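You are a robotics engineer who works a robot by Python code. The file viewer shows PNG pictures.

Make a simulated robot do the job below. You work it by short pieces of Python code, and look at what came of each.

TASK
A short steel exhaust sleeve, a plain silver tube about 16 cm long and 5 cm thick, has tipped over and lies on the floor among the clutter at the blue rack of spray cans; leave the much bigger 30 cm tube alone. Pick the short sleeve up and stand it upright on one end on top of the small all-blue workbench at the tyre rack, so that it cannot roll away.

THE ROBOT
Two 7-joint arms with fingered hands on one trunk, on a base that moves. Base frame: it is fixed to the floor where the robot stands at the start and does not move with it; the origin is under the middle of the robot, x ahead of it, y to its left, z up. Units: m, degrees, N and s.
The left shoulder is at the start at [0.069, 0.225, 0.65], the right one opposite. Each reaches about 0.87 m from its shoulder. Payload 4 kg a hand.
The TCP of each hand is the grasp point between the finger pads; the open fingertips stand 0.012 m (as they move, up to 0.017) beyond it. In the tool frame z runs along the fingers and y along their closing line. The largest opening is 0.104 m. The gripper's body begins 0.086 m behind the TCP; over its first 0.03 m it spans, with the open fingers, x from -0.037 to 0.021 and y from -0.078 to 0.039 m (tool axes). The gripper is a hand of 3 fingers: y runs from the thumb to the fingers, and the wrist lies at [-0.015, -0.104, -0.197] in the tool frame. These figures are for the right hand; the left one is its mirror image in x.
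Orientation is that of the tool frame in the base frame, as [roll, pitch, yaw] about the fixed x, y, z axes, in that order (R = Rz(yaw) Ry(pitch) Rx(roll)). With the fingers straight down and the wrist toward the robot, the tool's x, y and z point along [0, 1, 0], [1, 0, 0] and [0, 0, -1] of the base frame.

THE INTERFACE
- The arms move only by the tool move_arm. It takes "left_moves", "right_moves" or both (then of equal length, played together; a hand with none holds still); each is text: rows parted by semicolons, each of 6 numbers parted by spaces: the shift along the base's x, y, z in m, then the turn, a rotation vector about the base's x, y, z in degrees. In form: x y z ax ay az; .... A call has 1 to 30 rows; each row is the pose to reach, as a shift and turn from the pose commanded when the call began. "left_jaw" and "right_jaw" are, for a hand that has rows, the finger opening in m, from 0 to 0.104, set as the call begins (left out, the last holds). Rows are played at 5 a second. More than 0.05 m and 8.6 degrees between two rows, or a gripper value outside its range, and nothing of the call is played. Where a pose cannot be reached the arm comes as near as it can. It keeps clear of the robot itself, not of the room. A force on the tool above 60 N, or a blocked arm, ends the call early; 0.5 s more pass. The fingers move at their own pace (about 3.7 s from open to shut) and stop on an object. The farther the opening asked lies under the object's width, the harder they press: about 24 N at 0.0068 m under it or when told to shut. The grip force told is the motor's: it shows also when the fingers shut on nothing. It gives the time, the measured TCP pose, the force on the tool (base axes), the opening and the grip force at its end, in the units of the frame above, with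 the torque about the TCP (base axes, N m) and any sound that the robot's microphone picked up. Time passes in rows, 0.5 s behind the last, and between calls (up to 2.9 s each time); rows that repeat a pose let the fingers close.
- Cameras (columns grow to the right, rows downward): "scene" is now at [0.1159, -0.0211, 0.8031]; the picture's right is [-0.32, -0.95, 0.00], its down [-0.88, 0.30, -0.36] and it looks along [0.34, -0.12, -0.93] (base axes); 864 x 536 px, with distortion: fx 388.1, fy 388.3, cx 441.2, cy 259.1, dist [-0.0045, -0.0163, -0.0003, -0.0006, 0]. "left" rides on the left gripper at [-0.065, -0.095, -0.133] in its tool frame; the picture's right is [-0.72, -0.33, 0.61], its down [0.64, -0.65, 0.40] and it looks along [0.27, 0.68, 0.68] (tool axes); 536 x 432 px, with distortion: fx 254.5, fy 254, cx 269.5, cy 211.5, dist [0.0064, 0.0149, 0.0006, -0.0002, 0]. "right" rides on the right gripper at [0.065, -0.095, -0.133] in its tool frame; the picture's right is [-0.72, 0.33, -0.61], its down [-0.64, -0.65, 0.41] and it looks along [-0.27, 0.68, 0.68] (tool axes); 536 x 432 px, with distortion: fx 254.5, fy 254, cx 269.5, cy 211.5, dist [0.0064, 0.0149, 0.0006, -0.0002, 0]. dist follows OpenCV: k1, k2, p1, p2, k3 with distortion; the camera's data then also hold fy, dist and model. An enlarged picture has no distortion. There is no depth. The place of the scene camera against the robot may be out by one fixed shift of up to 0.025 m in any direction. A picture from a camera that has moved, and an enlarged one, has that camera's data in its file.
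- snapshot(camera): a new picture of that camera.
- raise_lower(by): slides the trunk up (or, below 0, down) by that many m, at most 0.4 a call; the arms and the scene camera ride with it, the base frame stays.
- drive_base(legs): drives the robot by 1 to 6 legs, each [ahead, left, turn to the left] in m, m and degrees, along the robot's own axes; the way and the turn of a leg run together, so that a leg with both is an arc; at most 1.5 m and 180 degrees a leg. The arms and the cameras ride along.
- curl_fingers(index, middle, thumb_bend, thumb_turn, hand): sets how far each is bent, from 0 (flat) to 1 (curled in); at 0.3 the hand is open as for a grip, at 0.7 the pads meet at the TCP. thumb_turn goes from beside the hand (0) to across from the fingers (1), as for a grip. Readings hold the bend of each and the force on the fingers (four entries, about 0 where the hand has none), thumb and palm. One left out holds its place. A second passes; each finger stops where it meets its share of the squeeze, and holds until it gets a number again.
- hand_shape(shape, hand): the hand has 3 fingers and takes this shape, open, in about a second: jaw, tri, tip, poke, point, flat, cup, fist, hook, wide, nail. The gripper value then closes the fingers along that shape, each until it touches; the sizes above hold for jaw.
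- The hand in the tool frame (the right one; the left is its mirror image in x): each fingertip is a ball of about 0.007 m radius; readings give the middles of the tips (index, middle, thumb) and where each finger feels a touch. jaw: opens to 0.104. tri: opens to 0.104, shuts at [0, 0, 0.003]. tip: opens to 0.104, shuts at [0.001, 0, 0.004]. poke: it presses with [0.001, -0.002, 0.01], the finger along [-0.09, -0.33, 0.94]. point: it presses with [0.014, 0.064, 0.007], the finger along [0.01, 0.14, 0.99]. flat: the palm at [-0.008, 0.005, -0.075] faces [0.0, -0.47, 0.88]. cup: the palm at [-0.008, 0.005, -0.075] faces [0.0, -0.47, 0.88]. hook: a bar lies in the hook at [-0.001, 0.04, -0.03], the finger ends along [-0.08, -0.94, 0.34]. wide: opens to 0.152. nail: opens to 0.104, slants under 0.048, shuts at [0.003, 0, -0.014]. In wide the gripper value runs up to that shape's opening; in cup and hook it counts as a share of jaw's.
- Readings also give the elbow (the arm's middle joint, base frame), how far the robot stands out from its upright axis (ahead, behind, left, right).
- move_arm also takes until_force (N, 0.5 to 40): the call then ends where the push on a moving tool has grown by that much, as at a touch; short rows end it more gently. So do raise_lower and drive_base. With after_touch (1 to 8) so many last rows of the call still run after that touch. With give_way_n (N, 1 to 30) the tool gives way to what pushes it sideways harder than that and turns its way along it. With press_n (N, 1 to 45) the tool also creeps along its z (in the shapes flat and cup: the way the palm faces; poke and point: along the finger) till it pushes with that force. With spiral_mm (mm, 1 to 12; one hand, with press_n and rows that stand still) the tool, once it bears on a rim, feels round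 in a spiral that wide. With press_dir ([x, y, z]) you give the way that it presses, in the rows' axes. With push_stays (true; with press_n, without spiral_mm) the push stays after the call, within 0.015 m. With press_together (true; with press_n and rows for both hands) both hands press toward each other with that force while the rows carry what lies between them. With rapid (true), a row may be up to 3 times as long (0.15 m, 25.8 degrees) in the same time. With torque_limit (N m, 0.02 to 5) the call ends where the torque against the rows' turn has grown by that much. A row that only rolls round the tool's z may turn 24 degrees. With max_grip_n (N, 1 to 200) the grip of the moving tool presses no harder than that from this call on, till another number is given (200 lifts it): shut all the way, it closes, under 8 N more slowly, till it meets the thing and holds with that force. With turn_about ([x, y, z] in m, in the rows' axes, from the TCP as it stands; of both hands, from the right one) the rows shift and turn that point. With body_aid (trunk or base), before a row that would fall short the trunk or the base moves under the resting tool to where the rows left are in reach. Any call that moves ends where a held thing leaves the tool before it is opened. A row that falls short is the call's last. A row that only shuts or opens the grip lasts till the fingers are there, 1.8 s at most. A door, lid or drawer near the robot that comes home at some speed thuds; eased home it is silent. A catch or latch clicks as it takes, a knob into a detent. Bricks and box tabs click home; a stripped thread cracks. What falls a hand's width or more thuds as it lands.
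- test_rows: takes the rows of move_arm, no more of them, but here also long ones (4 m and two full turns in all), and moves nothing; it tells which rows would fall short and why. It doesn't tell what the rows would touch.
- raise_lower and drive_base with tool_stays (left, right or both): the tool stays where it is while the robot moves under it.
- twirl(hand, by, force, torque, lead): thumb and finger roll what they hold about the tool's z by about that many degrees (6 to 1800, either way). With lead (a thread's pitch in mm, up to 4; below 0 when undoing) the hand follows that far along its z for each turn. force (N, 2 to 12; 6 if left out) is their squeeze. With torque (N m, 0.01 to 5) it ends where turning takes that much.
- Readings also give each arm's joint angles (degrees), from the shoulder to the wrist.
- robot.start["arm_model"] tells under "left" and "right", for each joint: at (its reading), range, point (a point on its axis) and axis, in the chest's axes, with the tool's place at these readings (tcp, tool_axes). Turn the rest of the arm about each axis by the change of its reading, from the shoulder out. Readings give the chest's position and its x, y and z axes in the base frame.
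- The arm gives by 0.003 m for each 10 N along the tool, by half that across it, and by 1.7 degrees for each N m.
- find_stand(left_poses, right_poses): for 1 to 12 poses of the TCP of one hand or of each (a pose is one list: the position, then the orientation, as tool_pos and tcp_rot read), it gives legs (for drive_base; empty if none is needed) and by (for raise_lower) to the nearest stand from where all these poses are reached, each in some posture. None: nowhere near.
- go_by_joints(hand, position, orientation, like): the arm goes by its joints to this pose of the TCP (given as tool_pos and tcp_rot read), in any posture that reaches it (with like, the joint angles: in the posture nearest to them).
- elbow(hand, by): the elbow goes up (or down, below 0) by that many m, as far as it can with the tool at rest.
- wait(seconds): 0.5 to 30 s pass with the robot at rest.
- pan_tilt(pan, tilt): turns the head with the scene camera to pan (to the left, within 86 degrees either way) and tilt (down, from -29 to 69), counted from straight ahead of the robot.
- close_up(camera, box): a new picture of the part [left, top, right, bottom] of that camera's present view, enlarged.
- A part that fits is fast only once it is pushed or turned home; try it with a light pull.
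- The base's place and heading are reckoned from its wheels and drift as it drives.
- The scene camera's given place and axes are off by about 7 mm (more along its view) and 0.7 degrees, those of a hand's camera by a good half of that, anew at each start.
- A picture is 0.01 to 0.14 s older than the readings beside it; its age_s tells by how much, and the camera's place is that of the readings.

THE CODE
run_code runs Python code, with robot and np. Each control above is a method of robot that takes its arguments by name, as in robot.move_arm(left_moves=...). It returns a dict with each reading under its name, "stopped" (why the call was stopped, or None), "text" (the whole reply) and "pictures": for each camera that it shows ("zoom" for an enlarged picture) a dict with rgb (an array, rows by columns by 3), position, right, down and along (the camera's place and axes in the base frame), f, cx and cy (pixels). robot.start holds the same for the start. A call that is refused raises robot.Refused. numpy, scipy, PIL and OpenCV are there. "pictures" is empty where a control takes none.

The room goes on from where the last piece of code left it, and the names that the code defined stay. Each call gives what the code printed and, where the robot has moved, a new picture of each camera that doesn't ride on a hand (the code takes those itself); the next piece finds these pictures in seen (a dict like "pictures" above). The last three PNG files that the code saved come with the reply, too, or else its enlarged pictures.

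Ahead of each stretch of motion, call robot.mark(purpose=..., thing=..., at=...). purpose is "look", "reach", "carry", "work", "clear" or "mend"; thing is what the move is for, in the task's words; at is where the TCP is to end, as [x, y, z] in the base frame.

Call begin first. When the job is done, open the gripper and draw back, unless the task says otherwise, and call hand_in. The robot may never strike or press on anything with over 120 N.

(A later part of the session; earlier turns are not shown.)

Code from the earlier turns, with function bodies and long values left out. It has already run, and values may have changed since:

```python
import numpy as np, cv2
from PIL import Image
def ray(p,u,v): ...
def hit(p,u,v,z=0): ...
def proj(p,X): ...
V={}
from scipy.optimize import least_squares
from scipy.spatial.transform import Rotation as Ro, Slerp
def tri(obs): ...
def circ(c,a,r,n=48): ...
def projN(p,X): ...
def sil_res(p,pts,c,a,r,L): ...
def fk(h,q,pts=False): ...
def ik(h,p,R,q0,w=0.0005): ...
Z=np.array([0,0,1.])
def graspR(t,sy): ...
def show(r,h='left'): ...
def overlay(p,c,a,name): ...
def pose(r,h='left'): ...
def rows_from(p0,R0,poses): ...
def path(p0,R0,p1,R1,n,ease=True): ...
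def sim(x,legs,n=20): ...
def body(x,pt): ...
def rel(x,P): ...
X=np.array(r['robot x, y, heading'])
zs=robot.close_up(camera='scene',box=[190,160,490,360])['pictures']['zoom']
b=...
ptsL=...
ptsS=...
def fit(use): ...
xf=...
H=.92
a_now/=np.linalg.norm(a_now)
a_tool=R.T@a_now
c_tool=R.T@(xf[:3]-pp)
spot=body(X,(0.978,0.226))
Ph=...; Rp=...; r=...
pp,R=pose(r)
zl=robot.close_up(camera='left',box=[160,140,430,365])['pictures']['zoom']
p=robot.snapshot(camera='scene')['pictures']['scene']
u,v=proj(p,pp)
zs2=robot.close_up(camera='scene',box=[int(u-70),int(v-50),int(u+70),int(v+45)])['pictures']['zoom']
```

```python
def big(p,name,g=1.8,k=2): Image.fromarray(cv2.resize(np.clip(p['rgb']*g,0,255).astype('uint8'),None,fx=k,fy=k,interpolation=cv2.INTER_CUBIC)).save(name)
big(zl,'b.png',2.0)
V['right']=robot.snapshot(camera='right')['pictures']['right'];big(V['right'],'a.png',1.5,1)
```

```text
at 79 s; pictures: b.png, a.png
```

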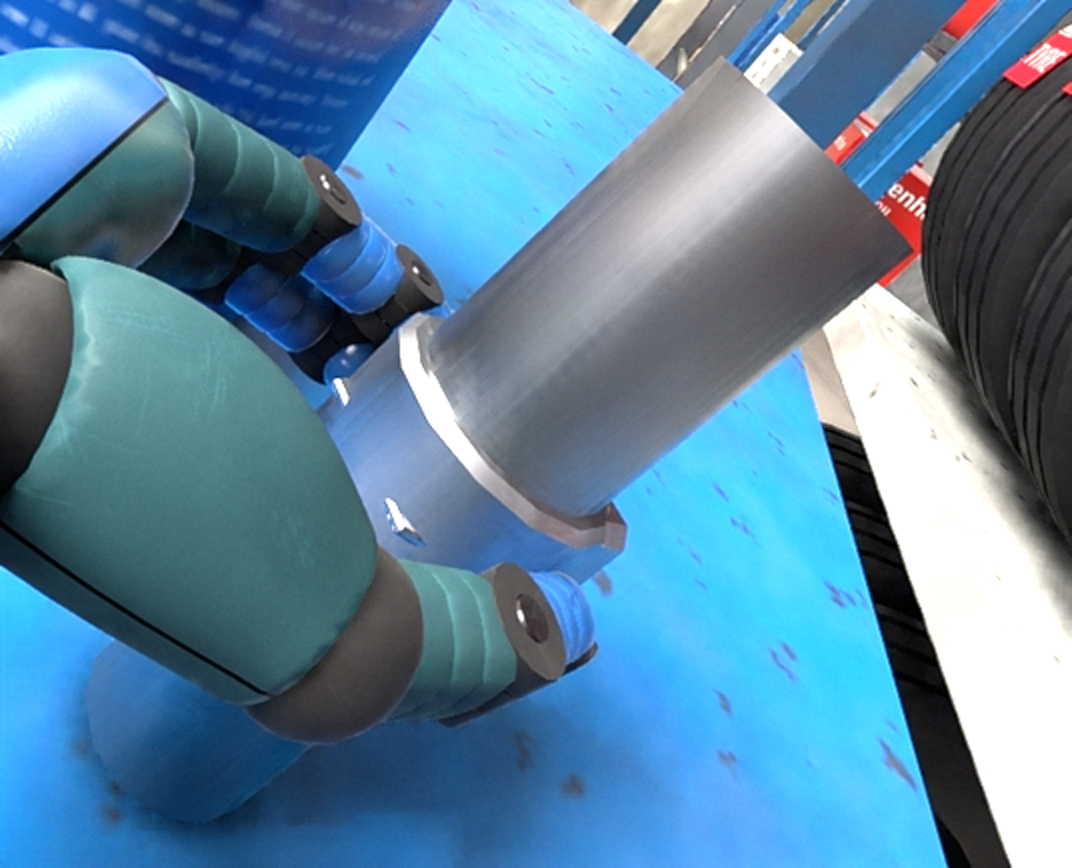

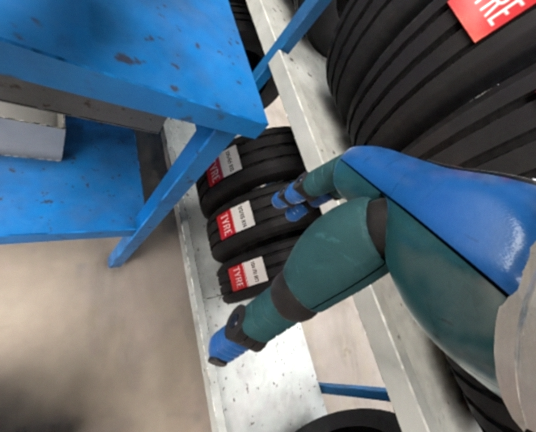

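```python
ptsL=np.array([(722,57),(680,98),(620,155),(560,212),(500,268),(450,315),(912,250),(880,212),(850,303),(800,347),(740,395),(680,443),(620,492),(86,700),(97,655),(93,745),(125,790),(170,819),(205,822),(240,806),(300,755)])/2
ptsS=np.array([(323,54),(330,40),(353,27),(386,20),(418,21),(440,28),(447,39),(456,80),(466,130),(476,180),(333,100),(345,160),(356,210)])
for u in ['l','s','ls']: xf=fit(u)
a_now=np.array([xf[3],xf[4],1]);a_now/=np.linalg.norm(a_now)
bot=circ(xf[:3]-a_now*.08,a_now,.02);low=bot[bot[:,2].argmin()];print(np.degrees(np.arccos(a_now[2])),low,xf[:3]-a_now*.08,R.T@a_now)
X=np.array(r['robot x, y, heading']);b=tri([(seen['scene'],456,249),(V['right'],268,123)]);print('back corner',b,rel(X,b[0]))
```

```text
l c_tool [0.004 0.002 0.002] tilt deg [ -3.612 -10.624] [0.02 0.16 0.   0.   0.  ] 0.8087899580474982
s c_tool [-0.009  0.001  0.002] tilt deg [-3.8   -7.549] [ 0.02   0.16  -0.    -0.002  0.004] 1.3890309425062242
ls c_tool [0.004 0.002 0.002] tilt deg [ -3.626 -10.564] [ 0.02   0.16  -0.001 -0.009  0.012] 1.7795956044497632
11.030520798120614 [-3.977 -6.472  0.946] [-3.972 -6.453  0.95 ] [-0.999  0.016 -0.046]
back corner (array([-4.287, -6.478,  0.909]), [0.0005, 0.0005]) [ 0.844 -0.038]
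at 79 s; pictures: none, as the robot has not moved
```

```python
a_tool=R.T@a_now;c_tool=R.T@(xf[:3]-pp)
w=np.cross(a_now,Z);w=w/np.linalg.norm(w)*np.radians(10.7)
ps=[]
for s in [.12,.35,.62,.86,1]:
    Q=Ro.from_rotvec(w*s).as_matrix();ps.append((Ph+Q@(pp-low)+low-pp+Z*.0012*s,Q@Rp))
Pf,Rf=ps[-1];print(Pf,'wrist',Pf+Rf@np.array([.015,-.104,-.197]))
rows=rows_from(Ph,Rp,ps);t=robot.test_rows(left_moves=rows)['text'];print(t)
if t.startswith('every'):
    robot.mark(purpose='mend',thing='short steel exhaust sleeve',at=Pf.tolist())
    r=robot.move_arm(left_moves=rows,until_force=12);show(r)
pp,R=pose(r)
zl=robot.close_up(camera='left',box=[160,140,430,365])['pictures']['zoom'];overlay(zl,pp+R@c_tool,Z,'a.png');big(zl,'b.png',2.0)
p=robot.snapshot(camera='scene')['pictures']['scene'];u,v=proj(p,pp)
zs2=robot.close_up(camera='scene',box=[int(u-70),int(v-50),int(u+70),int(v+45)])['pictures']['zoom']; big(zs2,'c.png',1.8,1)
```

```text
[-3.973 -6.451  1.026] wrist [-3.981 -6.228  1.022]
left hand would fall short: row 5 (row 5: joint 7 at its end (1 is at the shoulder); short by 0.004 m and 3.0 degrees; another posture of the arm reaches the last pose; with body_aid the robot looks for a place from which the rows are in reach)
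left fingertips at the last pose, as now bent (base frame): [[-3.95, -6.465, 1.032], [-3.948, -6.465, 1.016], [-4.0, -6.44, 1.028]]
at 79 s; pictures: scene, a.png, b.png, c.png
```

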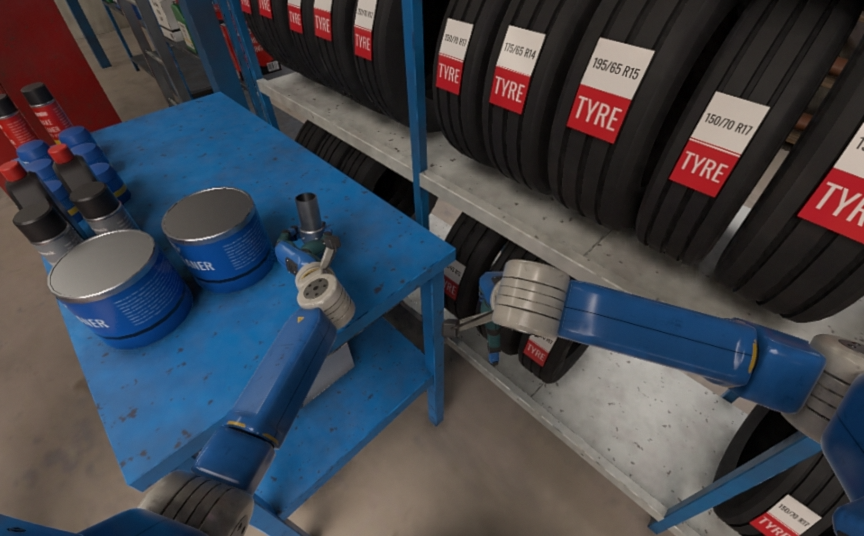

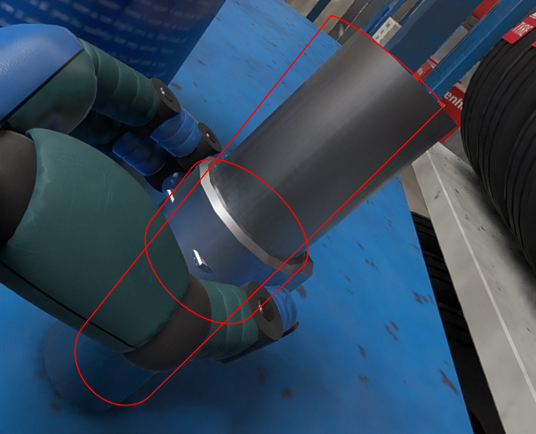

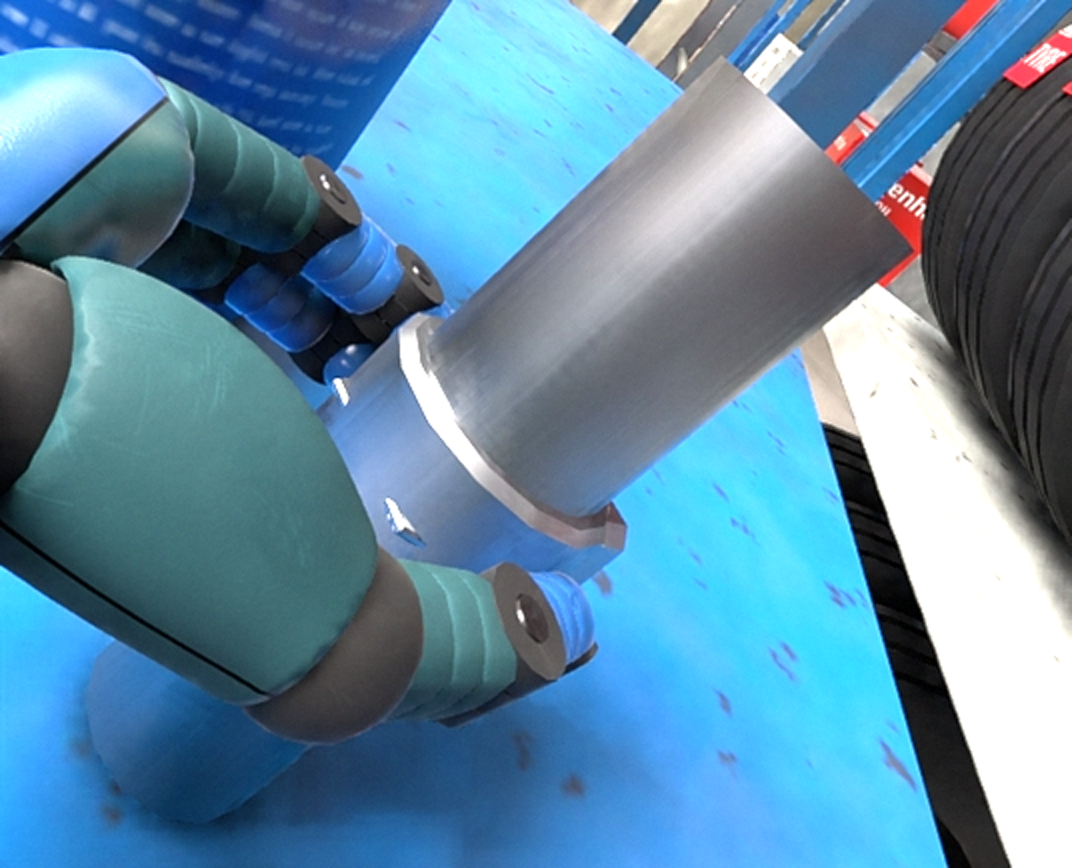

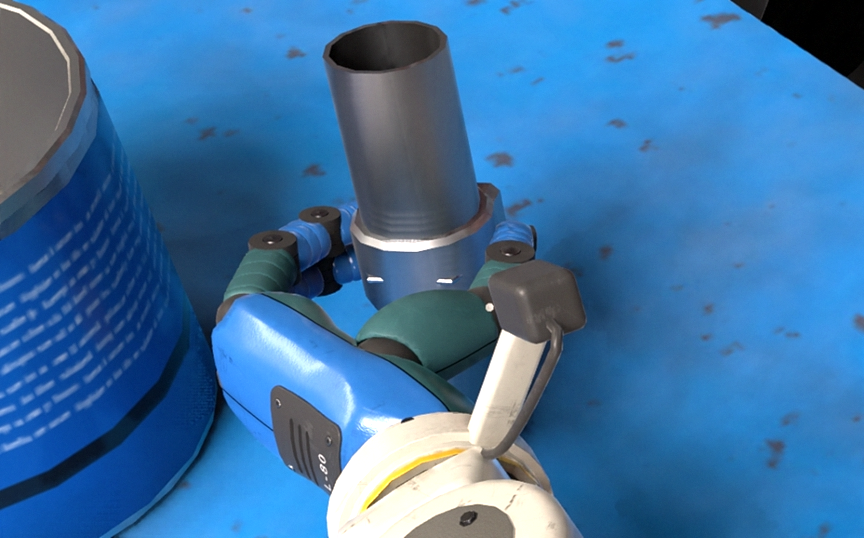

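```python
def rock(yaw,frac):
    ps=[]
    for s in [.12,.35,.62,.86,1]:
        Y=Ro.from_rotvec(Z*np.radians(yaw)*s).as_matrix()
        Q=Y@Ro.from_rotvec(w*s).as_matrix();ps.append((Ph+Q@(pp-low)+low-pp+Z*.0012*s,Y@Ro.from_rotvec(w*s*frac).as_matrix()@Rp))
    return ps
Cc=np.array(r['chest position']);Rc=np.array(r['chest axes']).T;q0=np.array(r['left_joint angles'])
for yaw,frac in [(0,1),(0,.7),(0,.5),(8,1),(15,1),(-8,1),(8,.8)]:
    ps=rock(yaw,frac);q,e=ik('left',Rc.T@(ps[-1][0]-Cc),Rc.T@ps[-1][1],q0)
    print(yaw,frac,q.round(),robot.test_rows(left_moves=rows_from(Ph,Rp,ps))['text'][:130])
```

```text
0 1 [ 17.  -5.   6.  73. -90. -29. 172.] left hand would fall short: row 5 (row 5: joint 7 at its end (1 is at the shoulder); short by 0.004 m and 3.0 degrees; another pos
0 0.7 [ 17.   5.  -8.  73. -76. -40. 172.] every row is in reach
left fingertips at the last pose, as now bent (base frame): [[-3.95, -6.466, 1.032], [-3.948, -6.464, 1.016]
0 0.5 [ 18.  10. -14.  74. -67. -45. 169.] every row is in reach
left fingertips at the last pose, as now bent (base frame): [[-3.95, -6.466, 1.032], [-3.948, -6.464, 1.016]
8 1 [ 19.  -6.   3.  71. -90. -41. 172.] left hand would fall short: row 5 (row 5: joint 7 at its end (1 is at the shoulder); short by 0.005 m and 4.0 degrees; another pos
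15 1 [ 22.  -7.   2.  68. -90. -50. 172.] left hand would fall short: row 4, 5 (row 4: joint 7 at its end (1 is at the shoulder); short by 0.004 m and 5.0 degrees; another 
-8 1 [ 15.  -4.   9.  74. -89. -18. 172.] every row is in reach
left fingertips at the last pose, as now bent (base frame): [[-3.949, -6.469, 1.032], [-3.948, -6.469, 1.016
8 0.8 [ 20.  -6.   3.  70. -89. -41. 172.] every row is in reach
left fingertips at the last pose, as now bent (base frame): [[-3.951, -6.462, 1.032], [-3.949, -6.461, 1.016
at 79 s; pictures: scene
```

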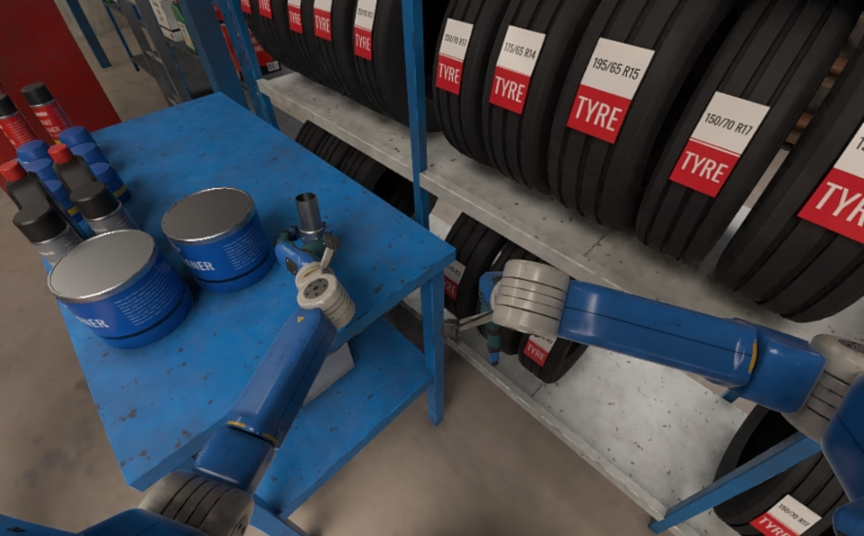

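```python
ps=rock(0,.5);Pf,Rf=ps[-1]
robot.mark(purpose='mend',thing='short steel exhaust sleeve',at=Pf.tolist())
r=robot.move_arm(left_moves=rows_from(Ph,Rp,ps));show(r)
pp,R=pose(r)
zl=robot.close_up(camera='left',box=[160,140,430,365])['pictures']['zoom'];overlay(zl,pp+R@c_tool,Z,'a.png');big(zl,'b.png',2.0)
p=robot.snapshot(camera='scene')['pictures']['scene'];u,v=proj(p,pp)
zs2=robot.close_up(camera='scene',box=[int(u-70),int(v-50),int(u+70),int(v+45)])['pictures']['zoom']; big(zs2,'c.png',1.8,1)
```

```text
stopped: None
time_s 80.1
left_tool_pos [-3.9746, -6.4528, 1.0306]
left_tcp_rot [178.9, 81.6, 63.2]
left_ft_force [-0.9, -1.1, 3.5]
left_wrist_torque [-0.01, 0.02, 0.01]
left_gripper_width 0.038
left_grip_force 24.0
left_finger forces [14.4, 8.0, 0.0, 0.1, 22.5, 0.0]
left_fingertips [[-0.0064, 0.0271, 0.0034], [0.0101, 0.0287, 0.0044], [-0.0011, -0.0281, 0.0035]]
left_joint angles [18.0, 9.6, -13.7, 74.9, -67.4, -44.8, 168.8]
left_elbow [-3.8132, -5.9561, 1.0753]
robot x, y, heading [-4.0004, -5.6823, -107.2]
stands out [0.745, 0.341, 0.329, 0.469]
chest position [-4.0065, -5.6879, 1.3689]
trunk travel left (down, up) [-0.785, 0.155]
* left_touch [[-0.0063, 0.0235, 0.0021], [0.0114, 0.0245, 0.0028], [-0.001, -0.0249, 0.0024]]
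* left joints allow a turn about the tool's z of [10.0, -220.0]
at 80 s; pictures: scene, a.png, b.png, c.png
```

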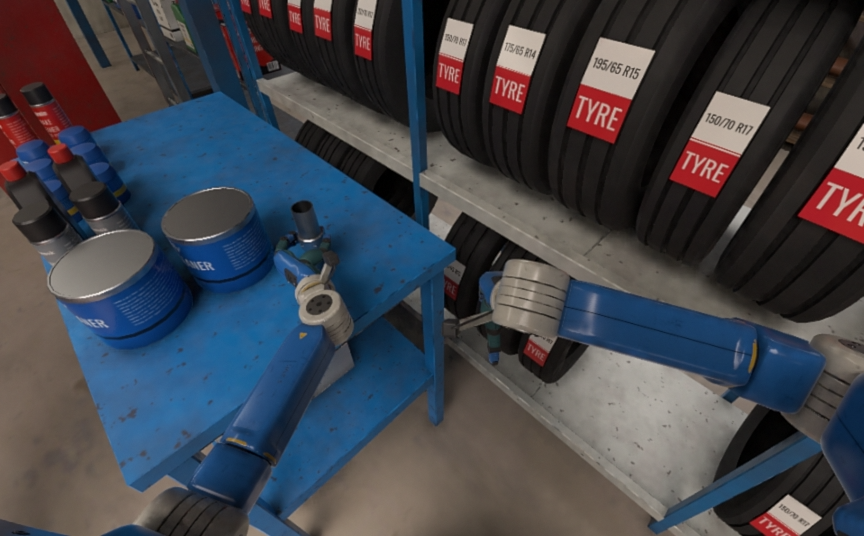

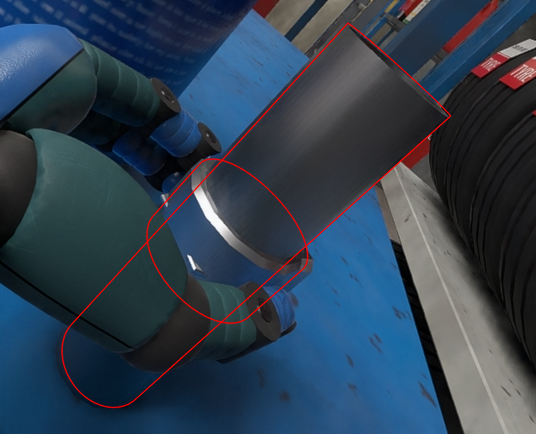

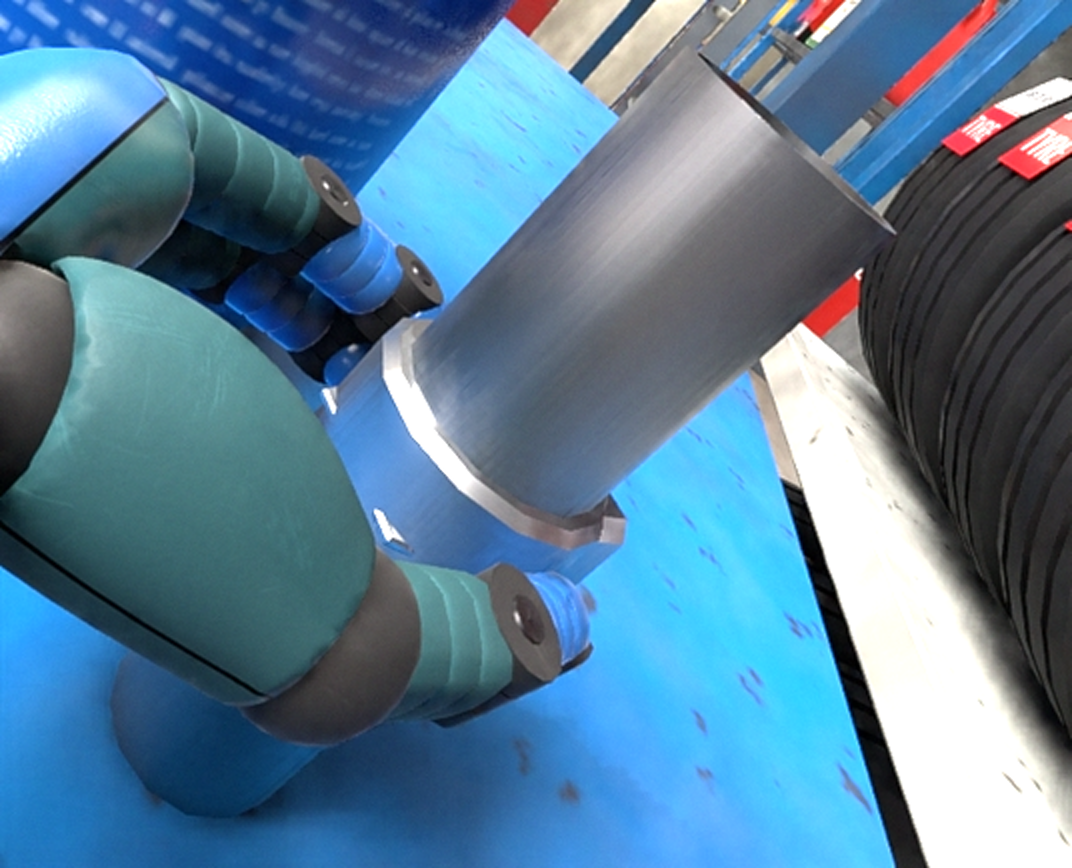

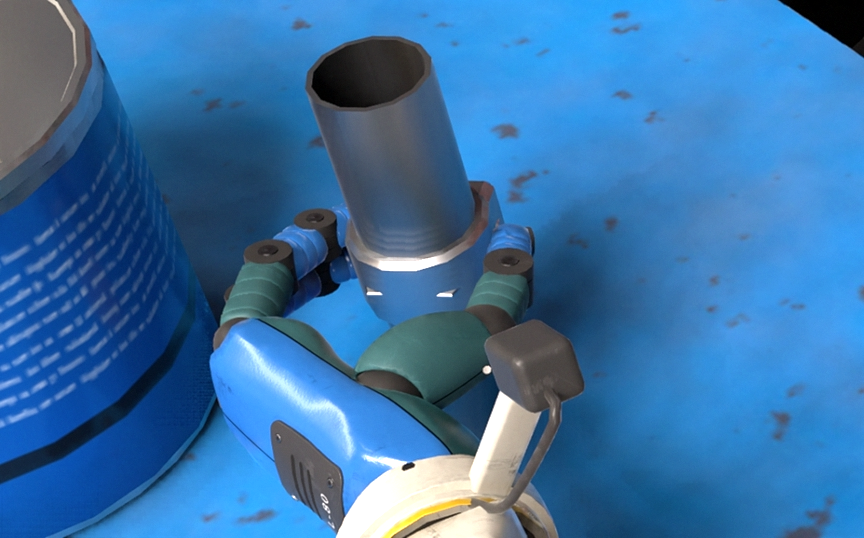

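```python
Pb=Pf-Rf[:,2]*0.15+Z*0.04
robot.mark(purpose='clear',thing='short steel exhaust sleeve',at=Pb.tolist())
Cfin=pp+R@c_tool
r=robot.move_arm(left_moves='0 0 0 0 0 0',left_jaw=0.088);show(r)
zl=robot.close_up(camera='left',box=[160,140,430,365])['pictures']['zoom'];overlay(zl,Cfin,Z,'a.png')
ps=[]
for i in range(1,8):
    s=i/7;e=.4*s+.6*(3*s*s-2*s**3);ps.append((Pf-Rf[:,2]*.15*e+Z*.04*e*e,Rf))
rows=rows_from(Pf,Rf,ps);print(robot.test_rows(left_moves=rows)['text'])
```

```text
stopped: None
time_s 82.9
left_tool_pos [-3.9747, -6.4512, 1.0316]
left_tcp_rot [178.9, 81.5, 63.2]
left_ft_force [0.1, -0.2, 0.1]
left_wrist_torque [0.02, -0.03, 0.0]
left_gripper_width 0.0869
left_grip_force 0.0
left_finger forces [0.1, 0.1, 0.0, 0.0, 0.0, 0.1]
left_fingertips [[-0.0065, 0.0511, 0.0039], [0.0116, 0.0509, 0.0038], [0.0004, -0.0515, 0.0029]]
left_joint angles [17.7, 9.5, -13.7, 75.6, -67.1, -45.0, 168.2]
left_elbow [-3.8119, -5.9553, 1.0755]
robot x, y, heading [-4.0005, -5.6823, -107.2]
stands out [0.745, 0.341, 0.336, 0.469]
chest position [-4.0063, -5.6881, 1.3688]
trunk travel left (down, up) [-0.785, 0.155]
* left_mean force [-0.09, -0.1, -0.14]
* right_mean force [0.04, 0.09, 0.0]
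* left joints allow a turn about the tool's z of [10.0, -220.0]
every row is in reach
left fingertips at the last pose, as now bent (base frame): [[-3.864, -6.342, 1.095], [-3.863, -6.34, 1.078], [-3.956, -6.296, 1.089]]
at 83 s; pictures: scene, a.png
```

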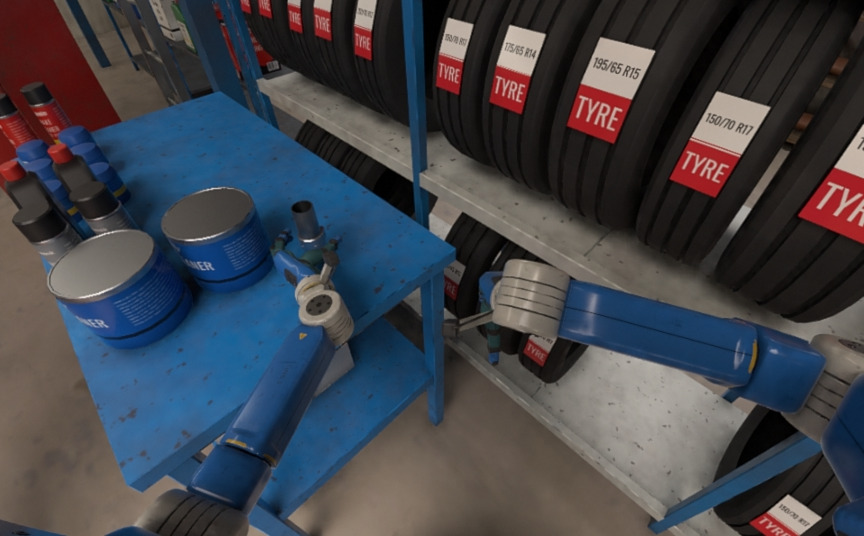

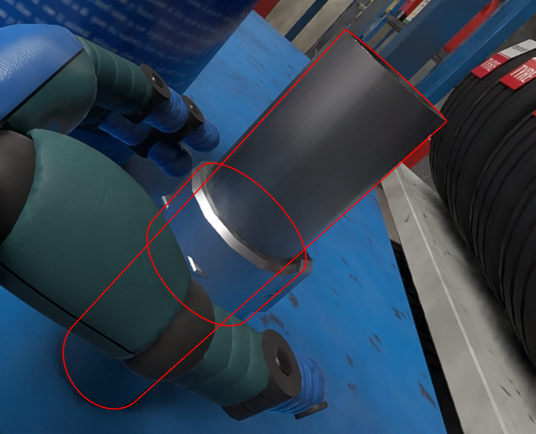

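```python
r=robot.move_arm(left_moves=rows);show(r)
p=robot.snapshot(camera='left')['pictures']['left'];overlay(p,Cfin,Z,'a.png')
big(robot.close_up(camera='scene',box=[150,150,470,350])['pictures']['zoom'],'c.png',1.6,1)
```

```text
stopped: None
time_s 84.9
left_tool_pos [-3.909, -6.3171, 1.0897]
left_tcp_rot [179.2, 81.2, 63.3]
left_ft_force [-0.7, -0.2, -0.8]
left_wrist_torque [-0.01, 0.0, -0.02]
left_gripper_width 0.0869
left_grip_force 0.0
left_finger forces [0.0, 0.0, 0.0, 0.0, 0.0, 0.1]
left_fingertips [[-0.0065, 0.0511, 0.0039], [0.0116, 0.0509, 0.0038], [0.0004, -0.0515, 0.0029]]
left_joint angles [-6.7, 14.1, -14.9, 114.5, -56.3, -50.8, 150.1]
left_elbow [-3.7389, -5.8279, 1.0551]
robot x, y, heading [-4.0005, -5.6823, -107.2]
stands out [0.598, 0.341, 0.359, 0.468]
chest position [-4.0047, -5.6873, 1.3691]
trunk travel left (down, up) [-0.785, 0.155]
* left joints allow a turn about the tool's z of [290.0, -120.0]
at 85 s; pictures: scene, a.png, c.png
```

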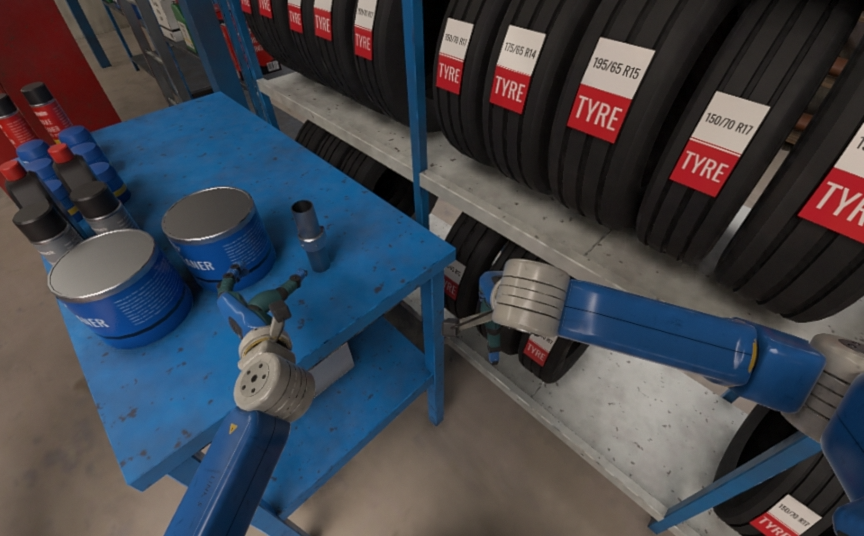

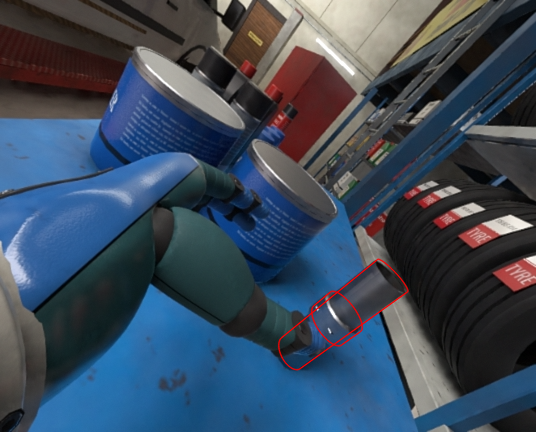

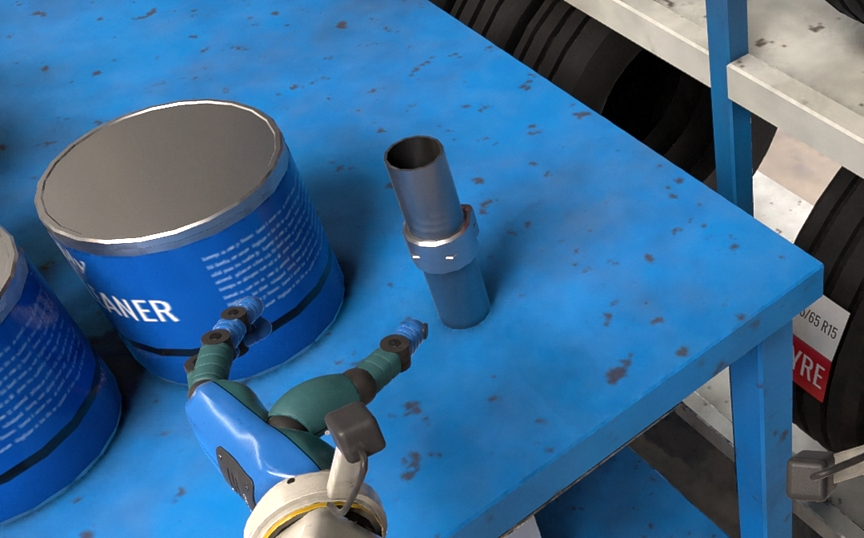

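Request:
hand_in()

```text
Handed in.
```

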